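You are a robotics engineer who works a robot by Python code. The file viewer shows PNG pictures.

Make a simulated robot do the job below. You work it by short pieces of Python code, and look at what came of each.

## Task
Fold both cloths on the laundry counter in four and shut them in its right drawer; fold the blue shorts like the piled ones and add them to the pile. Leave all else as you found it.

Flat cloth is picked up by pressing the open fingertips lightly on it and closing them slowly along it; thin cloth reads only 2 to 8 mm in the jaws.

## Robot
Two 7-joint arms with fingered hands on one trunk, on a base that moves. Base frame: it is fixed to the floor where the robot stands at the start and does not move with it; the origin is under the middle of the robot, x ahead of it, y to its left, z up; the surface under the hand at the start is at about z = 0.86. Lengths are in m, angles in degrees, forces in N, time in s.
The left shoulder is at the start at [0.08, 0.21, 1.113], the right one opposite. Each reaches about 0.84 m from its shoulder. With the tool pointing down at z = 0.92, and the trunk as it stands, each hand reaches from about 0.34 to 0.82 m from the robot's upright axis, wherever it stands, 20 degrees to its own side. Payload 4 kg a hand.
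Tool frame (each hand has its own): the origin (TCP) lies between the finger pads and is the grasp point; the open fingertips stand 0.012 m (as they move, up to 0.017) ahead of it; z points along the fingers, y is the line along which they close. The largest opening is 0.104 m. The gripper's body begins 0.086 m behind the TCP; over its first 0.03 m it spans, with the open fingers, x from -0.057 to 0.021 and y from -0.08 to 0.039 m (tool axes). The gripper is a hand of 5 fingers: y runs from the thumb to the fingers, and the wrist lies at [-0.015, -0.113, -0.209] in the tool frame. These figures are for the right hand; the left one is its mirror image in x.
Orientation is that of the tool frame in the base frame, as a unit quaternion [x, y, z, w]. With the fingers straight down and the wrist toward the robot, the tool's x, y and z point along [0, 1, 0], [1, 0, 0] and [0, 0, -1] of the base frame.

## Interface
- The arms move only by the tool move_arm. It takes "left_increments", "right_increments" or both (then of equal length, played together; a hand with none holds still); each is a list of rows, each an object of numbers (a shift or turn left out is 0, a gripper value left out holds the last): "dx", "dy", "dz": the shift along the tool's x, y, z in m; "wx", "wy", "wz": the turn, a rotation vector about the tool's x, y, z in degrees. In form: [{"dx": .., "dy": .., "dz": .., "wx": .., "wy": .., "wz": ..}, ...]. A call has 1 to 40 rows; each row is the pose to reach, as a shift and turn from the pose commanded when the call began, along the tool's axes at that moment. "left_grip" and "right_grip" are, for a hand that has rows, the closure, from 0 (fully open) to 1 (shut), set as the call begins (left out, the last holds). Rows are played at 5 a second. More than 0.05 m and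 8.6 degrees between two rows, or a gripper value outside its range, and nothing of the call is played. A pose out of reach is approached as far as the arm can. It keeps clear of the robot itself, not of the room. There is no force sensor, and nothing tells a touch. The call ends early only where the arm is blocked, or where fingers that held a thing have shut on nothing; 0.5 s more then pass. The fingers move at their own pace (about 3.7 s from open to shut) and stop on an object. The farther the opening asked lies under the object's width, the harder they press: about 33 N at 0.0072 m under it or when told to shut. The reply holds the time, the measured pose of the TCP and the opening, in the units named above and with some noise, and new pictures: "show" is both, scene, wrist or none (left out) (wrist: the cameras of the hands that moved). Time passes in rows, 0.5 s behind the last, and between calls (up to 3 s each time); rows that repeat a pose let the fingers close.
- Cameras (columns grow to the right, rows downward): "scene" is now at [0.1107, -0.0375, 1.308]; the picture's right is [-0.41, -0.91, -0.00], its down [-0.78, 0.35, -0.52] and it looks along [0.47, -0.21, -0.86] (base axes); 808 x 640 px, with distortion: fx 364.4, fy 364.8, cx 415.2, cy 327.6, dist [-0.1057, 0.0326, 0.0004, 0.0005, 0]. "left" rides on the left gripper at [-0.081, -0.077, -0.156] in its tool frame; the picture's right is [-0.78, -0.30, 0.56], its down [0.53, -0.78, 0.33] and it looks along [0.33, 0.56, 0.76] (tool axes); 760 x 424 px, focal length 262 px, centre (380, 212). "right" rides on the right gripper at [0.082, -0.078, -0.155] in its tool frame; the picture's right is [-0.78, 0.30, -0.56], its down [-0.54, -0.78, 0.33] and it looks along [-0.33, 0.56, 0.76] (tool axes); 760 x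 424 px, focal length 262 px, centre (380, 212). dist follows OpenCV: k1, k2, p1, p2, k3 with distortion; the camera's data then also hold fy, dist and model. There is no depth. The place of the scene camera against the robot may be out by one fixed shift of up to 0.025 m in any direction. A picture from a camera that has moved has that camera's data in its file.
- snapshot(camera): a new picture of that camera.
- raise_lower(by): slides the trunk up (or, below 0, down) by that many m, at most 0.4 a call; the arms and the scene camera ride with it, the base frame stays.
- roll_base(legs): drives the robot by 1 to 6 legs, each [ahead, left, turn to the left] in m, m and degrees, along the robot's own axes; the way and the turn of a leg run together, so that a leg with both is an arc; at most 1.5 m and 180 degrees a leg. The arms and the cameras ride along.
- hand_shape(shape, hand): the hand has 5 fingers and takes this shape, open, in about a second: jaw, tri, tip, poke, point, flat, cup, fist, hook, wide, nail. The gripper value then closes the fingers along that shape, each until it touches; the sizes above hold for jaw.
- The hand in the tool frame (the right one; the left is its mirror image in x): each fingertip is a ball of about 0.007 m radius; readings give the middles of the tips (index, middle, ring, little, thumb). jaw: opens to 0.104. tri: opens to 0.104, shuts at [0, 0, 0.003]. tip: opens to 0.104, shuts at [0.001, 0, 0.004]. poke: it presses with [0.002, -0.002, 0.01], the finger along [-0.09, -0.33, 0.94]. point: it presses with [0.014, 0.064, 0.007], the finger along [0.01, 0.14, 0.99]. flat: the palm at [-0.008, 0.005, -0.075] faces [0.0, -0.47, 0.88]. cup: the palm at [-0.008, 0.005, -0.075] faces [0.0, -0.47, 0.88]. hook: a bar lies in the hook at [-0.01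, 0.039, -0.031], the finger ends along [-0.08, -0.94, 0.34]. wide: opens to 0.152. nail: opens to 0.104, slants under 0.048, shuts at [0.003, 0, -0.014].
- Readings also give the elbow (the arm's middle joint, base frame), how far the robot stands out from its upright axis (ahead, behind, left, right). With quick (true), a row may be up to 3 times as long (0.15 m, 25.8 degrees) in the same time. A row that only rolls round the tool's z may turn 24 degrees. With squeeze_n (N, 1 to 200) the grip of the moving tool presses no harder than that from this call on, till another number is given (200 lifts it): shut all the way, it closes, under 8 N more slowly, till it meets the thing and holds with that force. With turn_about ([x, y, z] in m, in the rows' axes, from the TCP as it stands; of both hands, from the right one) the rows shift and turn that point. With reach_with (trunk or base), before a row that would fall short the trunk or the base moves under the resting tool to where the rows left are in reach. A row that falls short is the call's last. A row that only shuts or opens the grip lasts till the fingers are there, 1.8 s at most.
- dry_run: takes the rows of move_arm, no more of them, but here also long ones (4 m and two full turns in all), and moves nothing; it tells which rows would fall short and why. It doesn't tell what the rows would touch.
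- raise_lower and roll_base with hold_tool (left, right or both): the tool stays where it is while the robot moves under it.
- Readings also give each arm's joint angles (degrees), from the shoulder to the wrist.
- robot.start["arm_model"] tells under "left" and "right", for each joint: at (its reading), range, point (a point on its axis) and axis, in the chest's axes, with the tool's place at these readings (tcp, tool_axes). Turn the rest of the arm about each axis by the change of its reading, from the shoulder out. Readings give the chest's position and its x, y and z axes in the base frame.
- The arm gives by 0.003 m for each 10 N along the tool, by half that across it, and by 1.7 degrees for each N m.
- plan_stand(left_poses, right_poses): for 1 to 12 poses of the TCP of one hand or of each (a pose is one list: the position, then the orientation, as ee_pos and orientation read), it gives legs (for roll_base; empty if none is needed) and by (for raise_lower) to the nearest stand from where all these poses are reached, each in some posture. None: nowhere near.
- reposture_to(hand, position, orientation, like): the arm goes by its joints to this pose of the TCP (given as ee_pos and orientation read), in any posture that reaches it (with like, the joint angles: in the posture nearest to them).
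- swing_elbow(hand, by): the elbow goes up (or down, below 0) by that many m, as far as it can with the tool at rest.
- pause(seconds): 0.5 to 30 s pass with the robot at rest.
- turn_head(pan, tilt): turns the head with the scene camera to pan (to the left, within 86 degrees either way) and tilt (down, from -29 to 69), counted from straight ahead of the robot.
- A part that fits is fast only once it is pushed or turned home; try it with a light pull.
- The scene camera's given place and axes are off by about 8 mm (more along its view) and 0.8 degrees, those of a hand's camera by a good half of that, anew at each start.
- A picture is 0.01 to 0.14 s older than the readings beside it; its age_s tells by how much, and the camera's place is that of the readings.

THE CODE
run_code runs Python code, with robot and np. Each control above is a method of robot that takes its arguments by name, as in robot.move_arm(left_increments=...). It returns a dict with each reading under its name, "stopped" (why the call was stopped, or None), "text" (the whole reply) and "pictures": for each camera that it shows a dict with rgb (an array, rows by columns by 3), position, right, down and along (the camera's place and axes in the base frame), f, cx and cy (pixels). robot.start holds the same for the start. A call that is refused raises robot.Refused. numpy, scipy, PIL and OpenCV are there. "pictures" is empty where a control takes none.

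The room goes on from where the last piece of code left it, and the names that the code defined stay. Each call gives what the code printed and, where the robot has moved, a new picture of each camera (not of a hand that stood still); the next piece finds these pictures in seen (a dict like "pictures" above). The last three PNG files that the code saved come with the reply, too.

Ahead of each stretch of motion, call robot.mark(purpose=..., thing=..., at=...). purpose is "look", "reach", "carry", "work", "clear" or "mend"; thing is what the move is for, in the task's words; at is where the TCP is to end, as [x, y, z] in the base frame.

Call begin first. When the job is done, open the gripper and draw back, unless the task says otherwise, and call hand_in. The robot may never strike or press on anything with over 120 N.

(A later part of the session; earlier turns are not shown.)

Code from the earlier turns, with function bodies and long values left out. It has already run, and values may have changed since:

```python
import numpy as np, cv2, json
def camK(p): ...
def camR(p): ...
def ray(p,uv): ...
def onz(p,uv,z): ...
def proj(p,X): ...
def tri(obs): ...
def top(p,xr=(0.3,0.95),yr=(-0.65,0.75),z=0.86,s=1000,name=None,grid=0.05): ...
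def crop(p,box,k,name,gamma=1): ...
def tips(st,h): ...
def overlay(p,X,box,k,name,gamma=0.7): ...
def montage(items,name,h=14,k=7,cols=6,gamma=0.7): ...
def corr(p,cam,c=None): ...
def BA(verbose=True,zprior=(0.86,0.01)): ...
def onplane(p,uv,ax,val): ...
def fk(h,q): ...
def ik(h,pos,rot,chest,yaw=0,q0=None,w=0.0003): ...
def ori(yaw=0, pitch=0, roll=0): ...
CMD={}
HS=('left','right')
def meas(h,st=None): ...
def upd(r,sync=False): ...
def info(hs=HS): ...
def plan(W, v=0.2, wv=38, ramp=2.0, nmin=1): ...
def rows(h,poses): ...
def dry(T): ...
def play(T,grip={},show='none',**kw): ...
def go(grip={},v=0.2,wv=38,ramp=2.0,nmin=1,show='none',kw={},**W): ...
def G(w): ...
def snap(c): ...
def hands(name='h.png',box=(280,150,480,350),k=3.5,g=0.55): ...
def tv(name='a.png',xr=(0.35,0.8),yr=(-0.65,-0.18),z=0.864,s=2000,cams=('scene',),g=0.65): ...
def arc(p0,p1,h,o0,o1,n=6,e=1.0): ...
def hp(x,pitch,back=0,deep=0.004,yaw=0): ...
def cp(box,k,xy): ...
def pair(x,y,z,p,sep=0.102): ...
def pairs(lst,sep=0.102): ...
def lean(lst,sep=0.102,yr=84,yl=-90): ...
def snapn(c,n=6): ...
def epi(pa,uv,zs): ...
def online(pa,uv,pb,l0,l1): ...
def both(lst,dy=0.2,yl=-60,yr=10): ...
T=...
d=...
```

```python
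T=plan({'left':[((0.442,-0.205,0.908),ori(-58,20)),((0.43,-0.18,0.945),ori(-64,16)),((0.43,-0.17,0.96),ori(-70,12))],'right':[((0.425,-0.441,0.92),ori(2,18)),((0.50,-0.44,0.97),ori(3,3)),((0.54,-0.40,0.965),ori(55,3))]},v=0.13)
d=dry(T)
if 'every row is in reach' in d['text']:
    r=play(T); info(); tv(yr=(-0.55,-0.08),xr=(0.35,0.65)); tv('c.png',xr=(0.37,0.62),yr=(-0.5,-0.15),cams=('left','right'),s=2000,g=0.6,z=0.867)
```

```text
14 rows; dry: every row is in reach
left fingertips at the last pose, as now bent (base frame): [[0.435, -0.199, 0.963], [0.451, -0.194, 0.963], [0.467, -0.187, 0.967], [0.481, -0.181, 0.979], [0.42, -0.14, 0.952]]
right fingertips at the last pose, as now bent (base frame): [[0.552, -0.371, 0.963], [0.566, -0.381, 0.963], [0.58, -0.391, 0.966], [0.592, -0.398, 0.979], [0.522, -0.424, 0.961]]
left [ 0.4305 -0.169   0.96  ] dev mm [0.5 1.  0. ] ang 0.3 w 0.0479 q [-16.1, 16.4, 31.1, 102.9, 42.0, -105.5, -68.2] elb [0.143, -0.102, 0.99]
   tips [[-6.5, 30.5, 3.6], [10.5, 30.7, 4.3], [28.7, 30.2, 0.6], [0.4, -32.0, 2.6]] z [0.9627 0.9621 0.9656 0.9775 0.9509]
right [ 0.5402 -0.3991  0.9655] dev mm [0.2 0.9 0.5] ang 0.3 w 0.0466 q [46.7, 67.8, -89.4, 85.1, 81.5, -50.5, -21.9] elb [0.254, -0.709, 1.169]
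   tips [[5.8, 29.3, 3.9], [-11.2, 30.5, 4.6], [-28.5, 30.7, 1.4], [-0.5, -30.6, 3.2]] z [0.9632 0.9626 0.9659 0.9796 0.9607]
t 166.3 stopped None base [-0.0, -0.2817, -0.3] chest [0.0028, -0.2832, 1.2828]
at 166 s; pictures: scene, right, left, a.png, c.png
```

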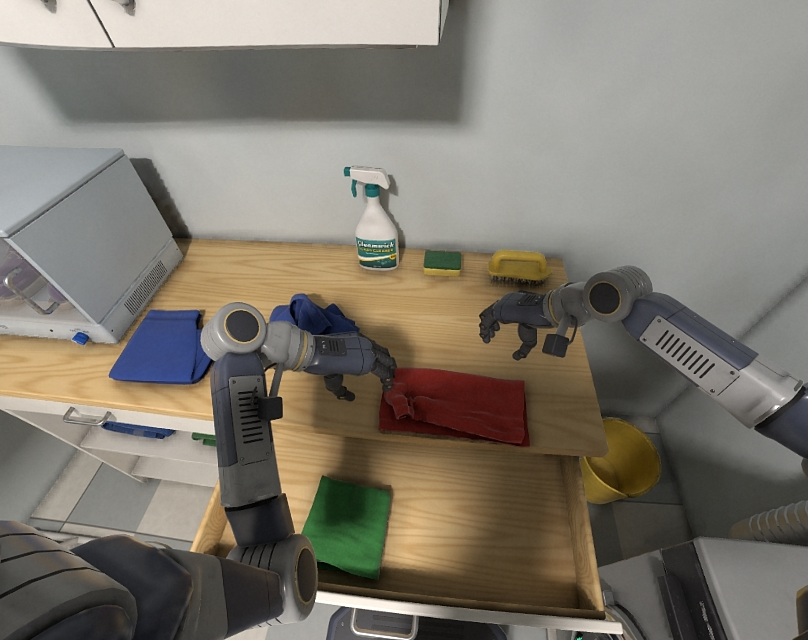

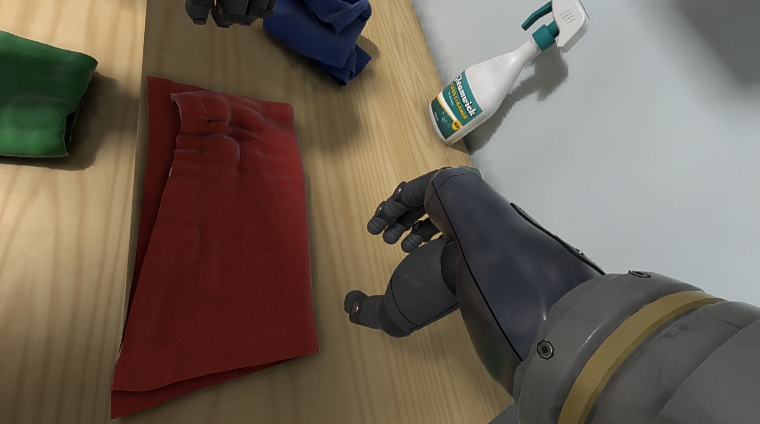

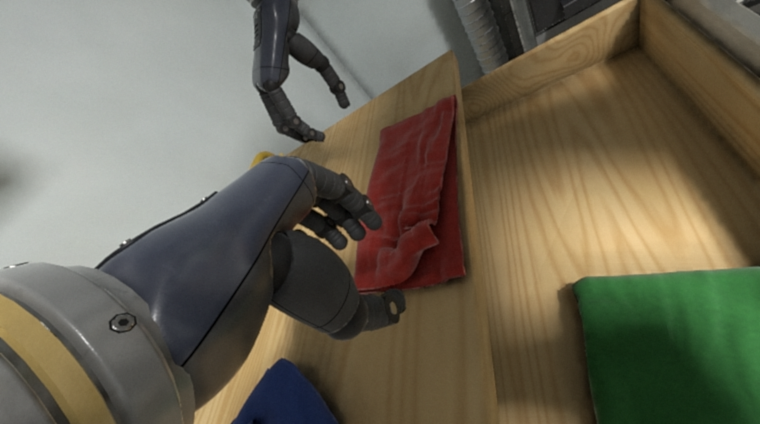

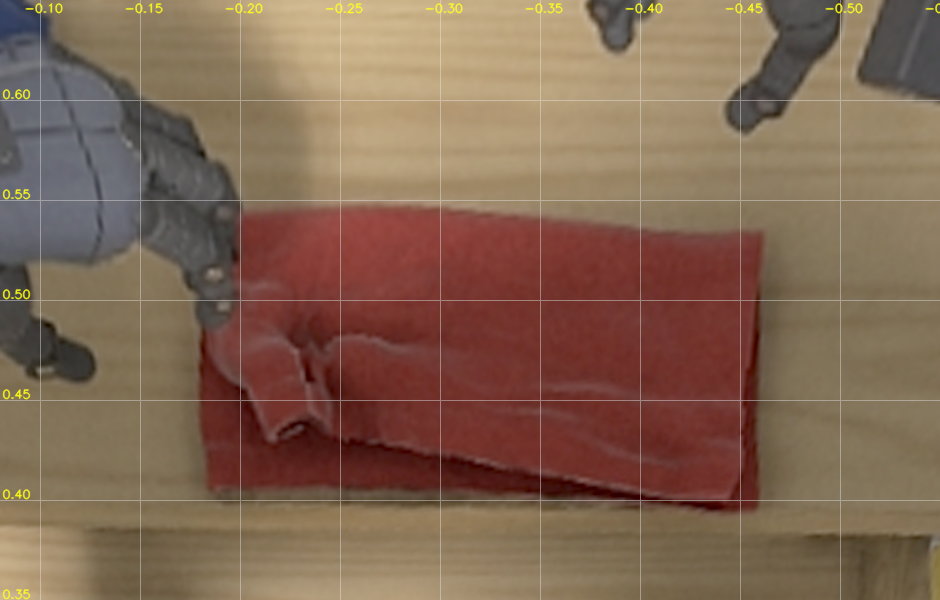

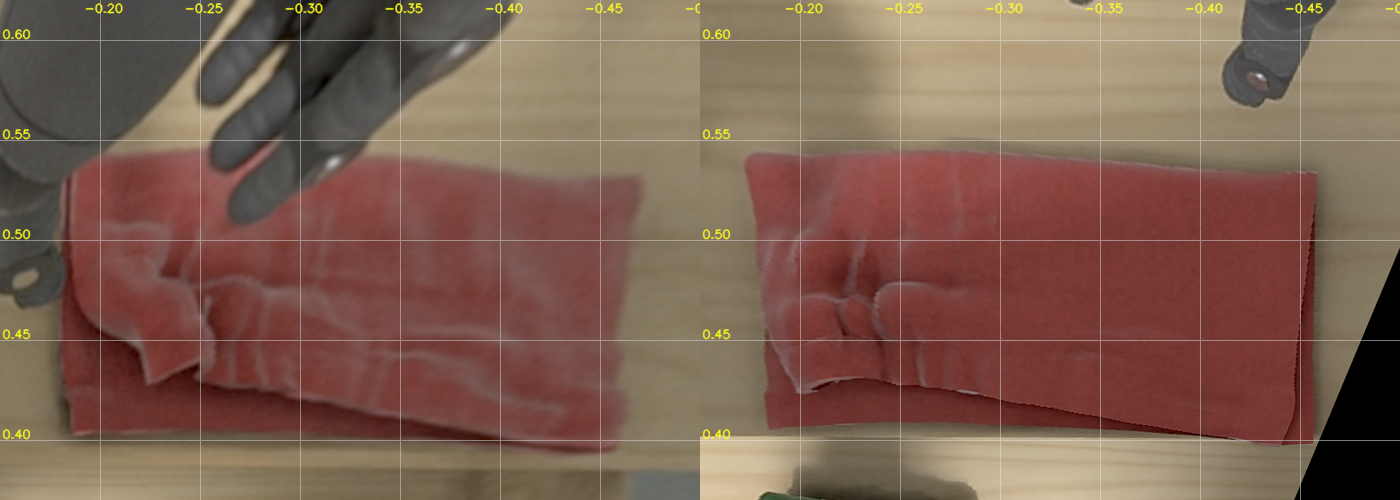

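```python
C={c:snapn(c,4) for c in ('scene','left','right')}
crop(C['left'],(345,190,485,310),8,'a.png',0.55); crop(C['right'],(135,60,305,190),6.5,'b.png',0.55); crop(C['scene'],(370,365,450,445),12,'c.png',0.55)
```

```text
at 166 s; pictures: a.png, b.png, c.png
```

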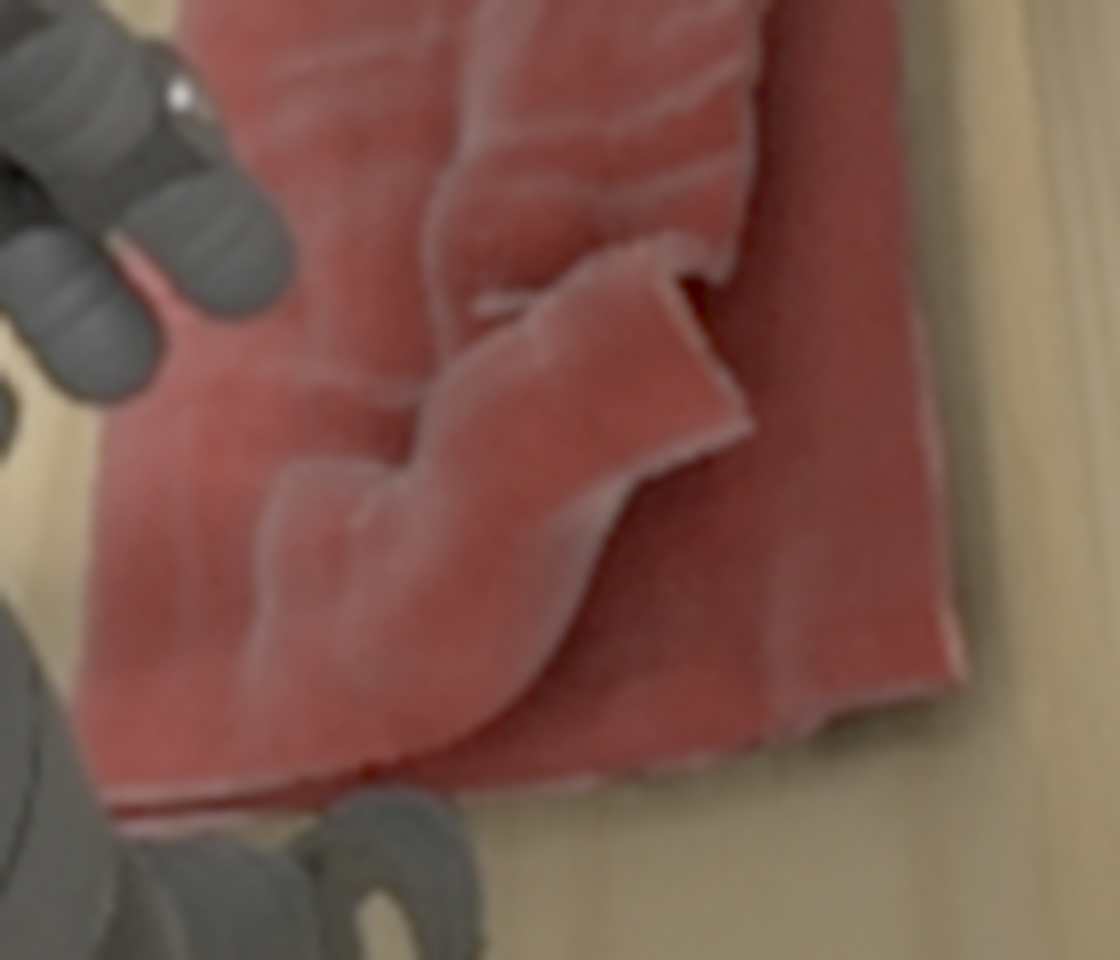

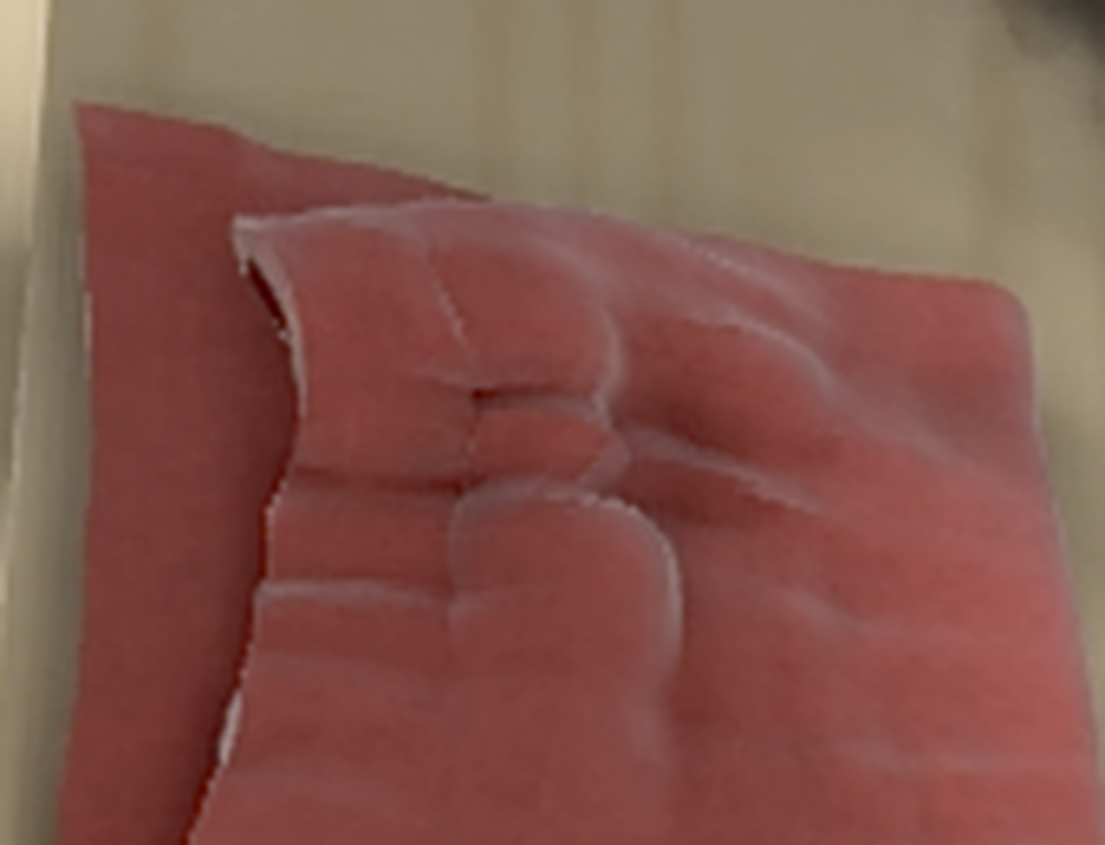

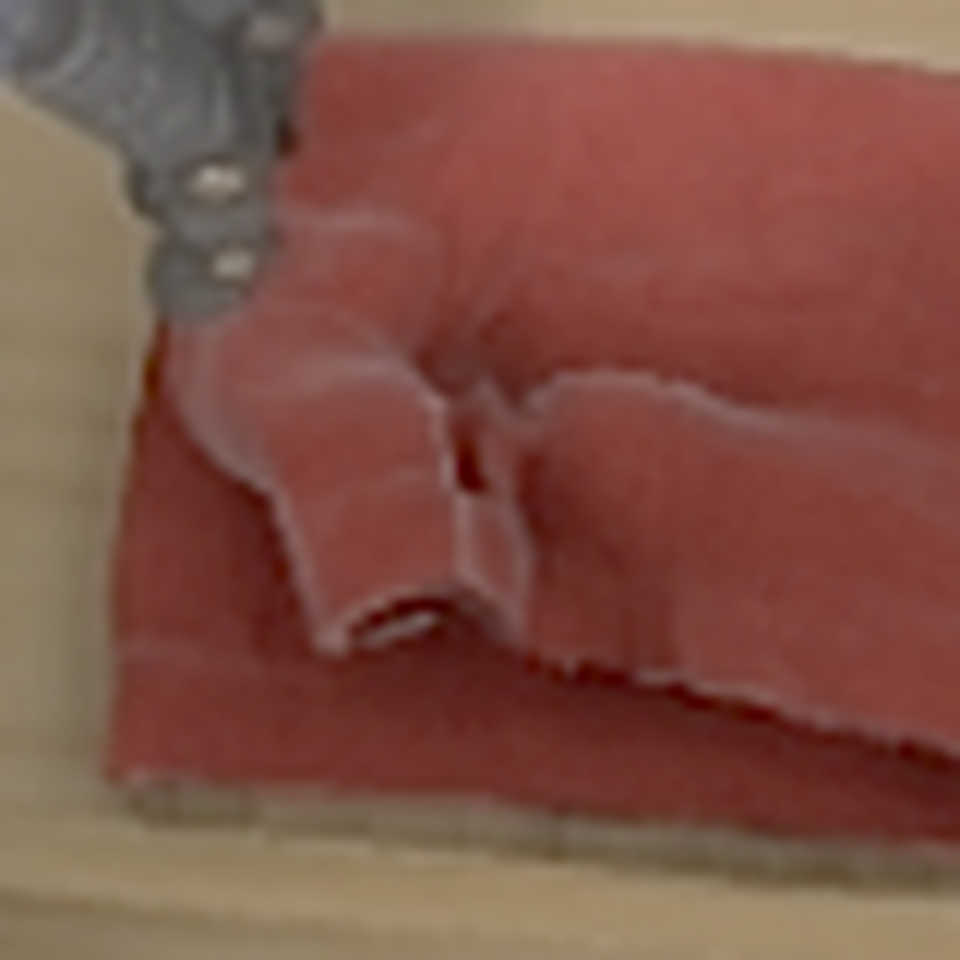

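```python
robot.mark(purpose='reach',thing='red cloth',at=[0.434,-0.334,0.877])
oLp=ori(-92,1);oRp=ori(88,0.5)
T=plan({'left':[((0.52,-0.21,0.955),ori(-82,8)),((0.532,-0.32,0.915),oLp),((0.532,-0.335,0.897),oLp),((0.532,-0.335,0.875),oLp)],'right':[((0.445,-0.405,0.95),ori(78,5)),((0.434,-0.345,0.915),oRp),((0.434,-0.331,0.897),oRp),((0.434,-0.331,0.875),oRp)]},v=[0.14,0.13,0.08,0.04])
d=dry(T)
if 'every row is in reach' in d['text']:
    r=play(T); info()
```

```text
15 rows; dry: every row is in reach
left fingertips at the last pose, as now bent (base frame): [[0.526, -0.363, 0.872], [0.542, -0.365, 0.872], [0.559, -0.364, 0.876], [0.574, -0.367, 0.888], [0.534, -0.302, 0.873]]
right fingertips at the last pose, as now bent (base frame): [[0.429, -0.3, 0.871], [0.446, -0.301, 0.871], [0.463, -0.301, 0.874], [0.477, -0.3, 0.887], [0.433, -0.361, 0.872]]
left [ 0.5322 -0.3343  0.8772] dev mm [0.2 0.7 2.2] ang 0.1 w 0.0451 q [-24.1, 44.1, 16.2, 49.4, 26.2, -85.4, -80.6] elb [0.256, -0.158, 1.054]
   tips [[-5.3, 28.8, 4.0], [10.5, 30.7, 4.3], [28.7, 30.2, 0.6], [-0.4, -31.3, 2.7]] z [0.8737 0.8735 0.8772 0.889  0.8739]
right [ 0.4341 -0.3306  0.877 ] dev mm [0.1 0.4 2. ] ang 0.4 w 0.0466 q [41.8, 57.7, -98.0, 85.0, 86.6, -53.5, -51.4] elb [0.255, -0.678, 1.125]
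   tips [[5.8, 29.3, 3.9], [-11.2, 30.5, 4.6], [-28.5, 30.7, 1.4], [-0.5, -30.6, 3.2]] z [0.8733 0.8727 0.876  0.8896 0.8736]
t 169.7 stopped None base [-0.0, -0.2817, -0.3] chest [0.0021, -0.2834, 1.2829]
at 170 s; pictures: scene, right, left
```

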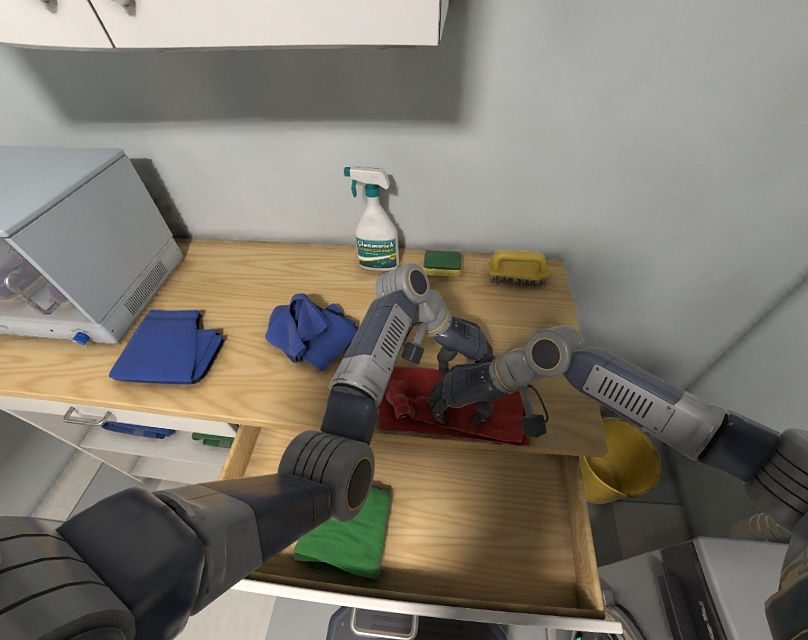

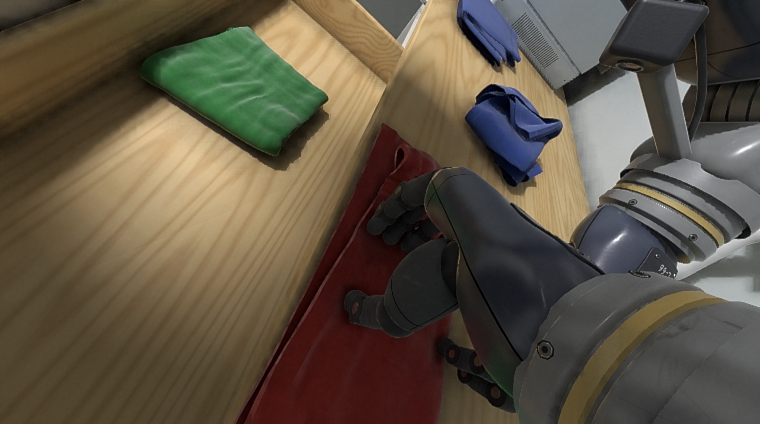

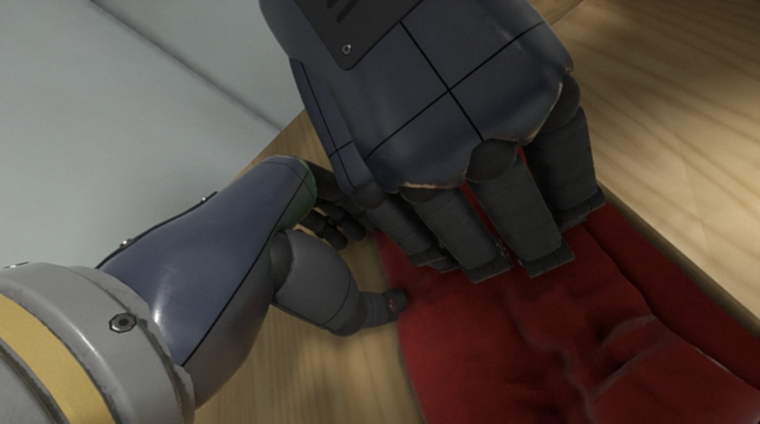

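```python
T={'left':[(np.array(p),oLp) for p in [(0.531,-0.335,0.882),(0.526,-0.335,0.883),(0.525,-0.335,0.878),(0.525,-0.335,0.874)]],'right':[(np.array((0.434,-0.331,z)),oRp) for z in (0.875,0.875,0.8745,0.874)]}
d=dry(T)
if 'every row is in reach' in d['text']:
    r=play(T); crop(snap('left'),(280,150,480,350),4,'a.png',0.5)
    robot.mark(purpose='work',thing='red cloth',at=[0.434,-0.331,0.877])
    r=play({h:[CMD[h]]*9 for h in HS},grip={'left':1,'right':1}); info(); hands(g=0.5)
```

```text
4 rows; dry: every row is in reach
left fingertips at the last pose, as now bent (base frame): [[0.519, -0.362, 0.871], [0.535, -0.365, 0.871], [0.552, -0.364, 0.875], [0.567, -0.367, 0.887], [0.527, -0.303, 0.871]]
right fingertips at the last pose, as now bent (base frame): [[0.429, -0.3, 0.87], [0.446, -0.301, 0.87], [0.463, -0.301, 0.873], [0.477, -0.3, 0.886], [0.433, -0.361, 0.871]]
left [ 0.5249 -0.3349  0.8779] dev mm [-0.1  0.1  3.9] ang 0.2 w 0.0 q [-24.7, 42.6, 16.1, 51.8, 26.6, -86.1, -79.9] elb [0.249, -0.158, 1.049]
   tips [[-6.4, 3.8, 3.2], [10.9, 3.0, 4.8], [28.0, 0.3, 0.4], [-0.1, -14.4, 3.1]] z [0.8748 0.8732 0.8775 0.8893 0.8745]
right [ 0.436  -0.3301  0.8774] dev mm [2.  0.9 3.4] ang 0.6 w 0.0 q [41.6, 57.7, -97.7, 84.7, 86.7, -53.4, -51.6] elb [0.255, -0.678, 1.125]
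   tips [[6.4, 4.7, 4.8], [-12.1, 3.9, 4.1], [-27.7, 0.8, 1.4], [-1.4, -12.7, 3.2]] z [0.8726 0.8734 0.8762 0.8896 0.8741]
t 175.3 stopped None base [-0.0, -0.2817, -0.3] chest [0.0016, -0.2834, 1.2828]
at 175 s; pictures: scene, right, left, a.png, h.png
```

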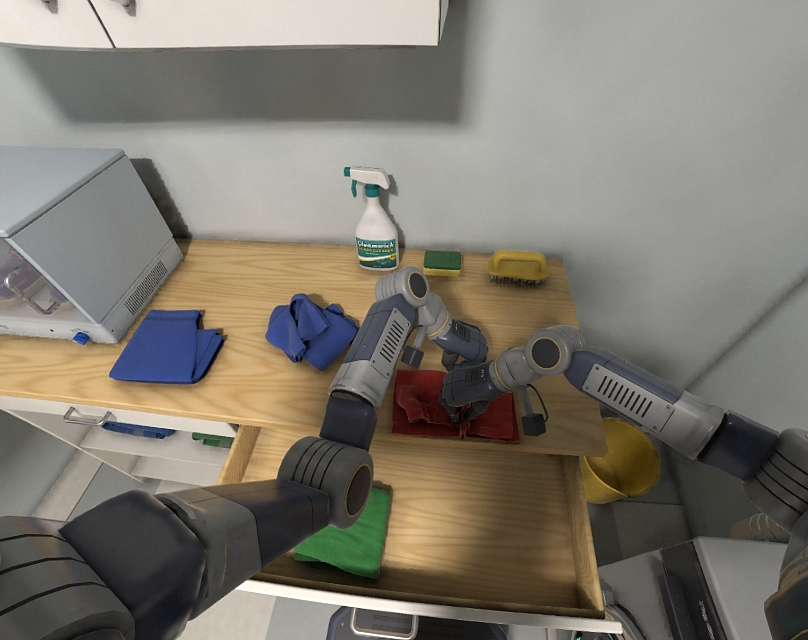

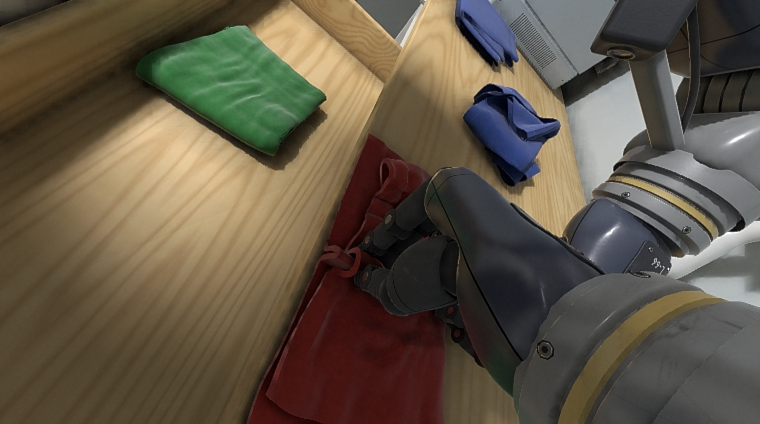

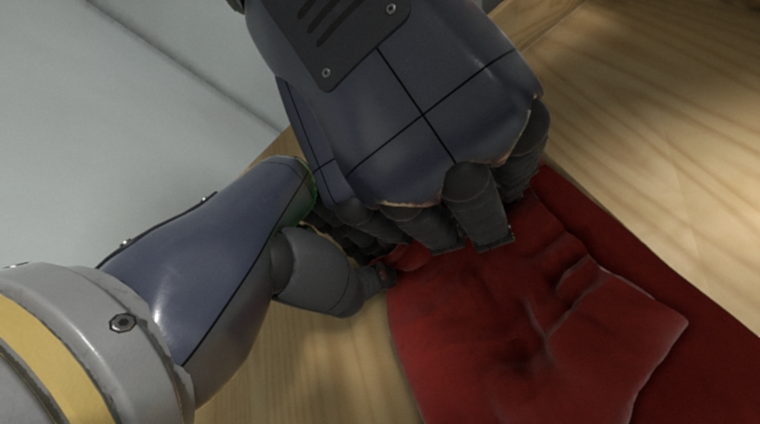

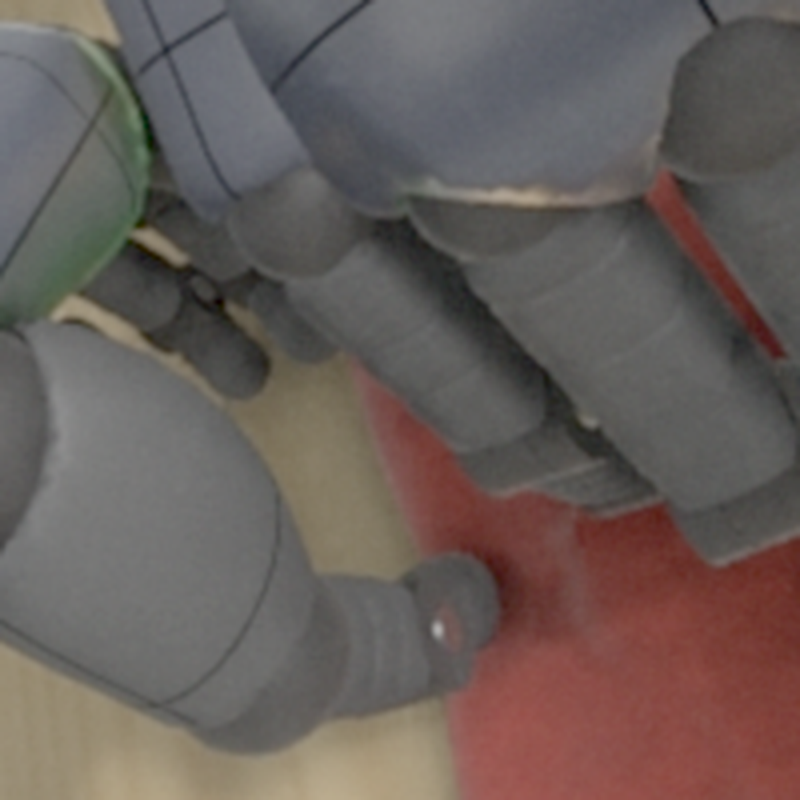

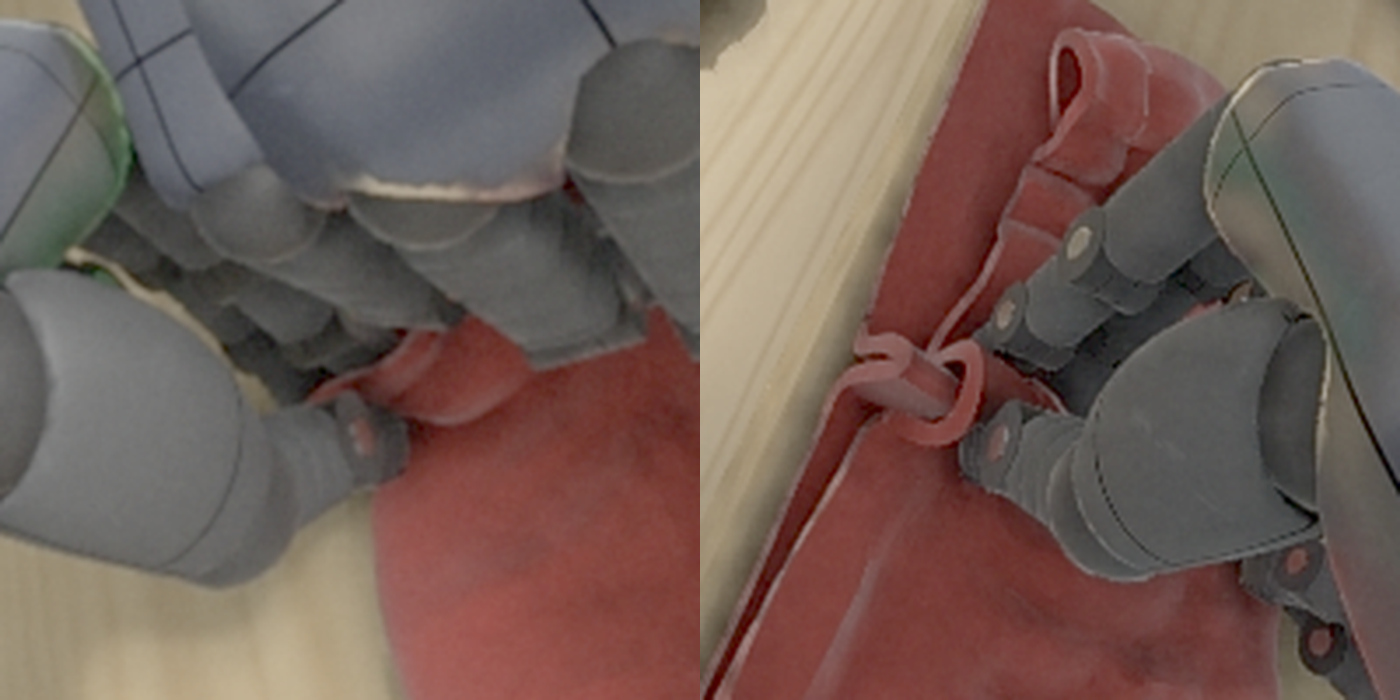

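```python
def lean2(lst,sep=0.093,yr=90,yl=-86):
    # right hand near, left hand far; l>0: tool z leans to -y (for laying toward +y)
    return {'right':[((x,y,z),ori(yr,-l)) for x,y,z,l in lst],'left':[((x+sep,y-0.002,z),ori(yl,l)) for x,y,z,l in lst]}
robot.mark(purpose='carry',thing='red cloth',at=[0.225,-0.31,0.757])
T=plan(lean2([(0.434,-0.332,0.92,5),(0.43,-0.34,1.02,25)]),v=0.10)
d=dry(T)
if 'every row is in reach' in d['text']:
    r=play(T); info()
```

```text
10 rows; dry: every row is in reach
left fingertips at the last pose, as now bent (base frame): [[0.518, -0.345, 1.018], [0.535, -0.345, 1.017], [0.551, -0.339, 1.021], [0.566, -0.334, 1.032], [0.523, -0.329, 1.012]]
right fingertips at the last pose, as now bent (base frame): [[0.423, -0.338, 1.014], [0.442, -0.337, 1.015], [0.458, -0.339, 1.019], [0.472, -0.332, 1.03], [0.431, -0.352, 1.023]]
left [ 0.5218 -0.3409  1.0197] dev mm [-1.2  1.1 -0.3] ang 0.3 w 0.0 q [-26.1, 41.8, 27.9, 71.9, 43.2, -97.1, -72.3] elb [0.244, -0.164, 1.047]
   tips [[-6.6, 4.2, 3.9], [10.5, 4.2, 6.5], [28.0, 0.3, 0.4], [0.3, -12.1, 2.9]] z [1.0179 1.0156 1.0195 1.0308 1.012 ]
right [ 0.4304 -0.3393  1.021 ] dev mm [0.4 0.7 1. ] ang 0.2 w 0.0 q [24.9, 85.2, -90.0, 91.9, 89.6, -78.8, -23.5] elb [0.341, -0.638, 1.257]
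   tips [[6.4, 4.7, 4.8], [-10.1, 3.6, 3.8], [-27.7, 0.8, 1.4], [-1.4, -11.3, 3.2]] z [1.0147 1.0161 1.0195 1.0309 1.0228]
t 177.8 stopped None base [-0.0, -0.2817, -0.3] chest [0.0033, -0.2832, 1.2826]
at 178 s; pictures: scene, right, left
```

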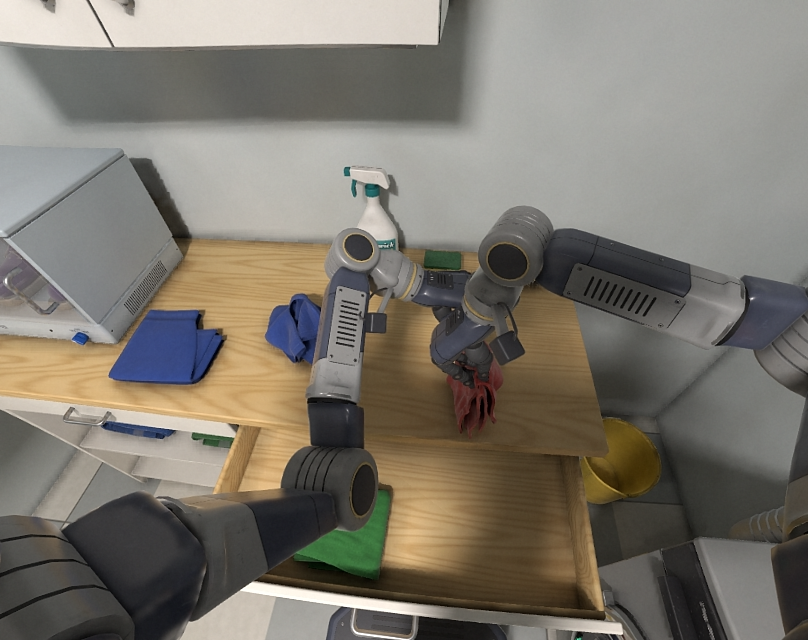

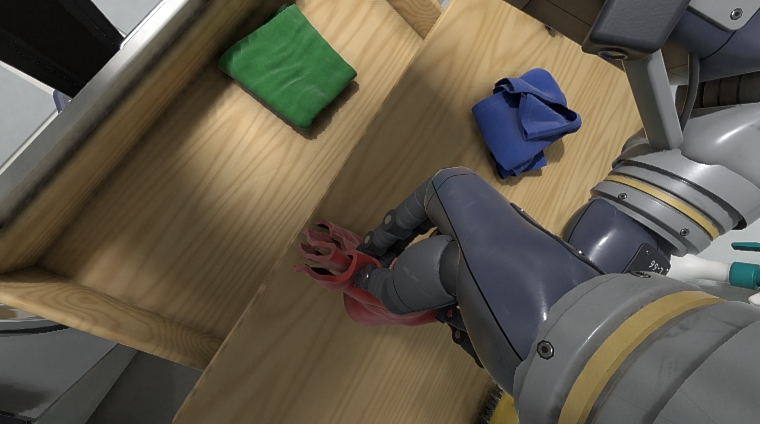

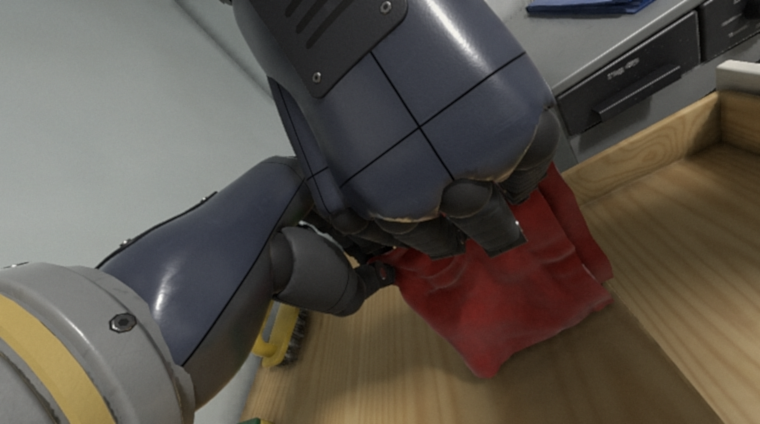

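```python
C={c:snapn(c,3) for c in ('scene','left','right')}
crop(C['left'],(380,150,640,390),4.5,'a.png',0.5); crop(C['right'],(270,190,450,340),6,'b.png',0.5);crop(C['scene'],(425,345,525,445),9,'c.png',0.5)
print(tri([(C['left'],(611,298)),(C['right'],(318,224))]))
path=[(0.31,-0.40,1.0,33),(0.222,-0.47,0.94,43),(0.218,-0.495,0.885,46),(0.218,-0.48,0.858,46),(0.218,-0.42,0.836,46),(0.218,-0.36,0.80,47),(0.218,-0.295,0.757,48)]
T=plan(lean2(path,yl=-84),v=[0.13,0.12,0.09,0.08,0.08,0.08,0.08])
d=dry(T)
```

```text
(array([ 0.4064, -0.3306,  0.8902]), [0.0009035907313502431, 0.0009035907313500915])
32 rows; dry: every row is in reach
left fingertips at the last pose, as now bent (base frame): [[0.306, -0.302, 0.758], [0.323, -0.302, 0.756], [0.339, -0.293, 0.758], [0.354, -0.284, 0.767], [0.311, -0.29, 0.747]]
right fingertips at the last pose, as now bent (base frame): [[0.211, -0.295, 0.75], [0.228, -0.295, 0.751], [0.246, -0.294, 0.755], [0.26, -0.284, 0.763], [0.219, -0.305, 0.764]]
at 179 s; pictures: scene, a.png, b.png, c.png
```

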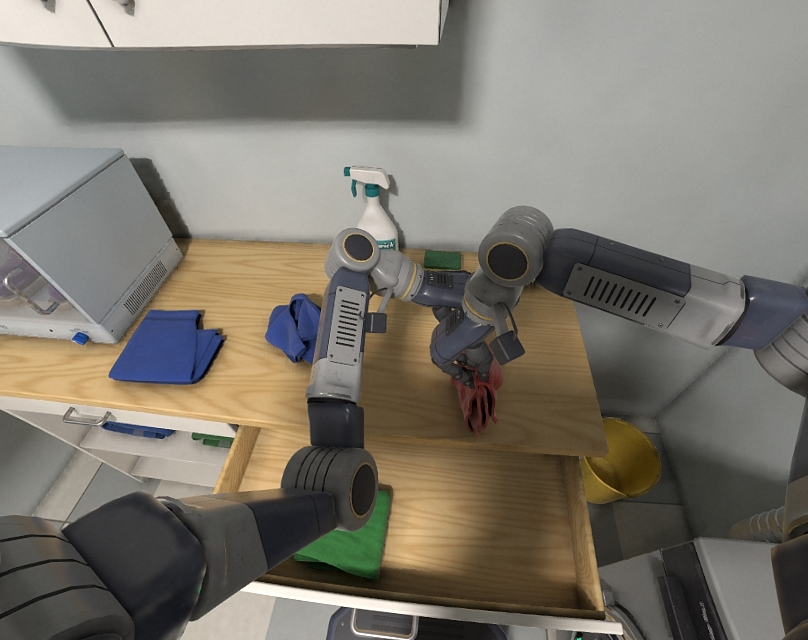

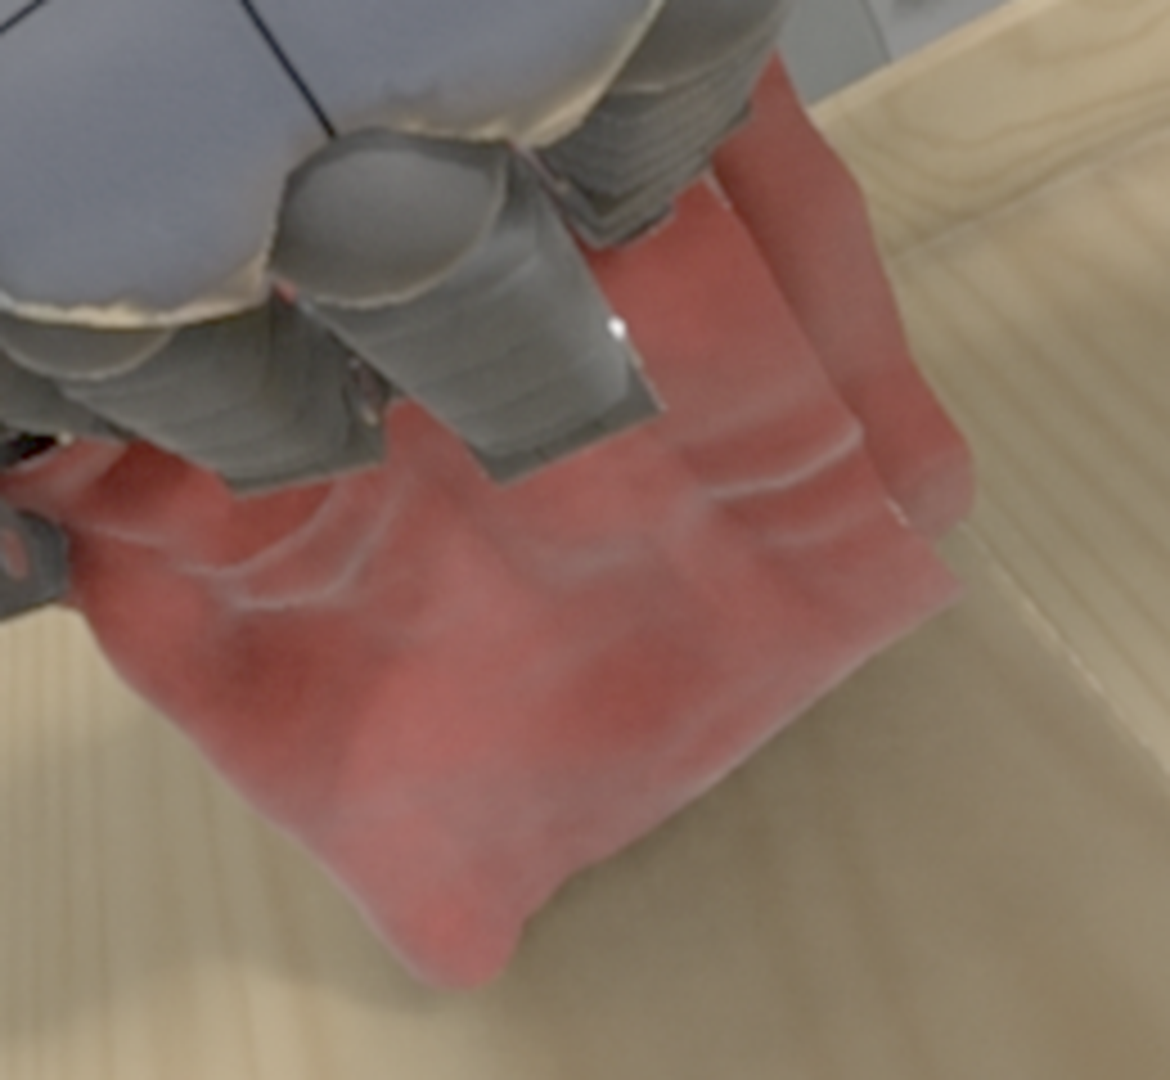

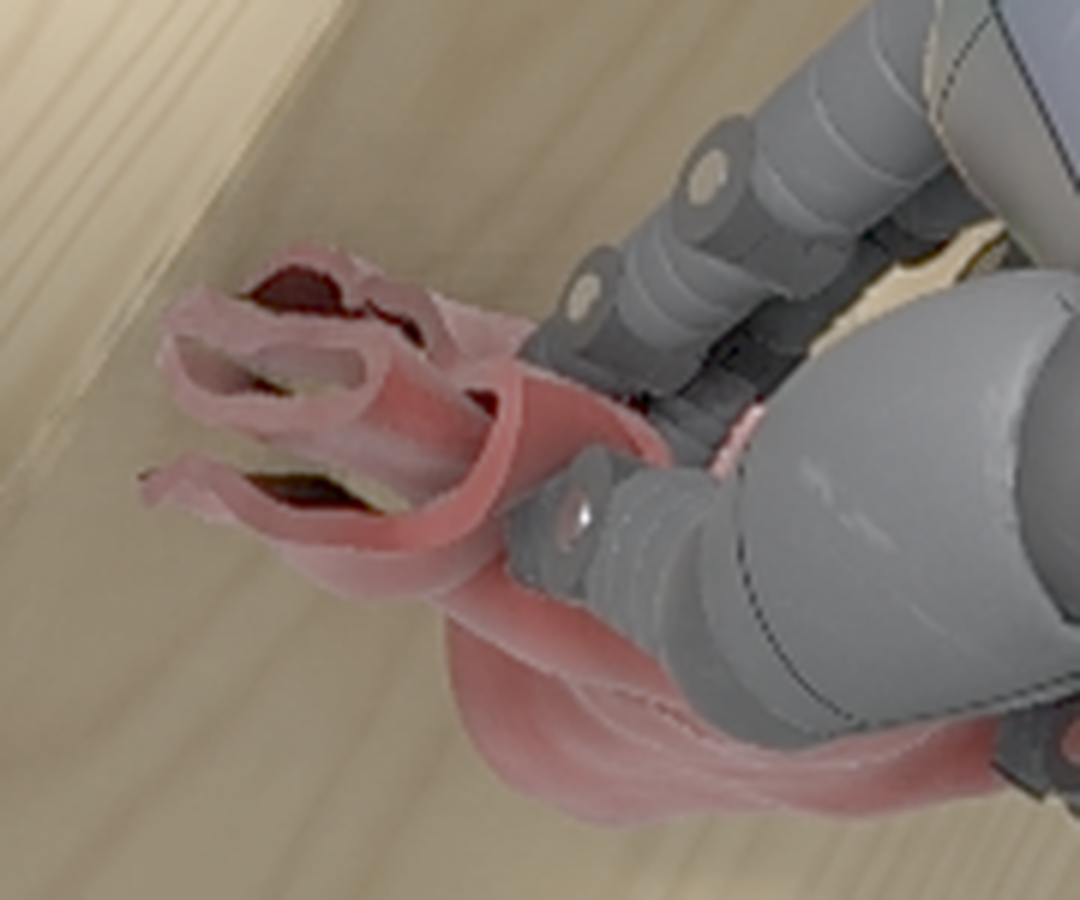

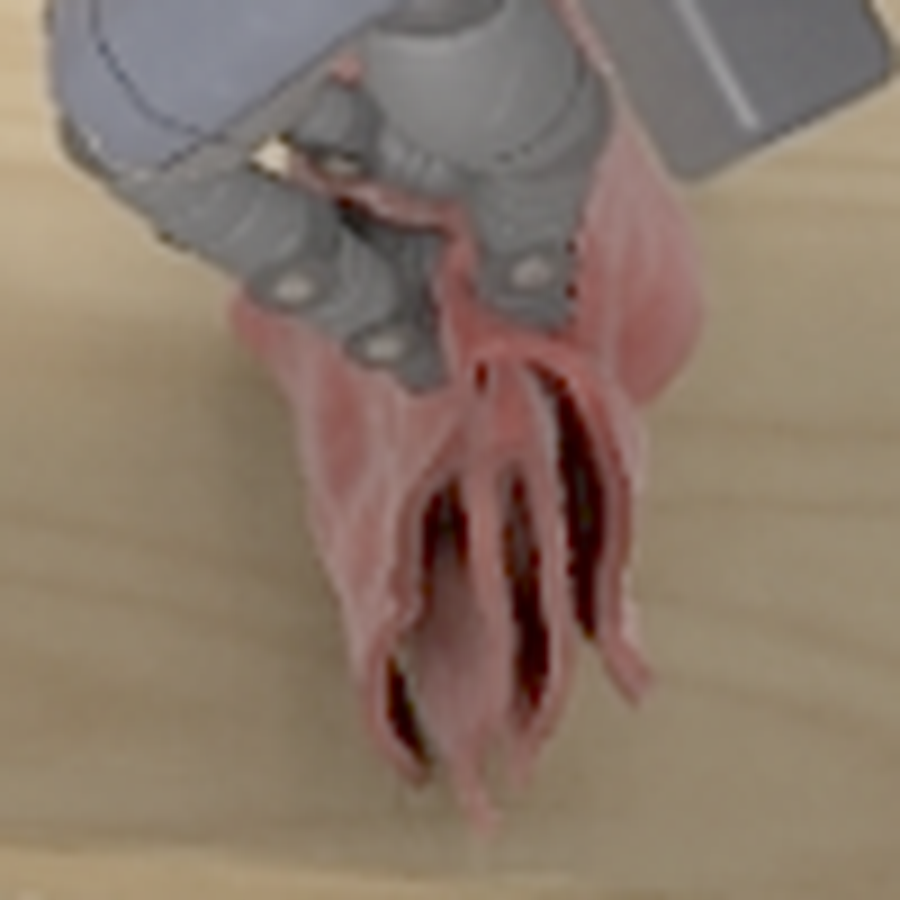

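```python
r=play(T); info(); tv(z=0.735,xr=(0.12,0.45),yr=(-0.57,-0.17)); tv('c.png',z=0.735,xr=(0.15,0.42),yr=(-0.5,-0.22),cams=('right',),s=3000,g=0.45)
```

```text
left [ 0.3107 -0.2955  0.7574] dev mm [-0.3  1.5  0.4] ang 0.1 w 0.0 q [-41.8, -2.1, 41.3, 53.3, 91.4, -82.4, -128.0] elb [0.052, -0.065, 0.984]
   tips [[-5.4, 5.3, 4.4], [10.5, 4.2, 6.5], [28.0, 0.3, 0.4], [0.0, -11.5, 3.7]] z [0.7584 0.7562 0.7573 0.7663 0.7464]
right [ 0.2191 -0.2939  0.7575] dev mm [1.1 1.1 0.5] ang 0.2 w 0.0 q [-6.6, 48.4, -111.7, 79.0, 51.6, -77.2, 11.8] elb [0.309, -0.486, 1.09]
   tips [[6.8, 4.5, 3.7], [-10.1, 3.6, 3.8], [-27.7, 0.8, 1.4], [-1.4, -11.3, 3.2]] z [0.7517 0.7523 0.7559 0.7638 0.7637]
t 185.7 stopped None base [-0.0, -0.2817, -0.3] chest [0.0017, -0.282, 1.2833]
at 186 s; pictures: scene, right, left, a.png, c.png
```

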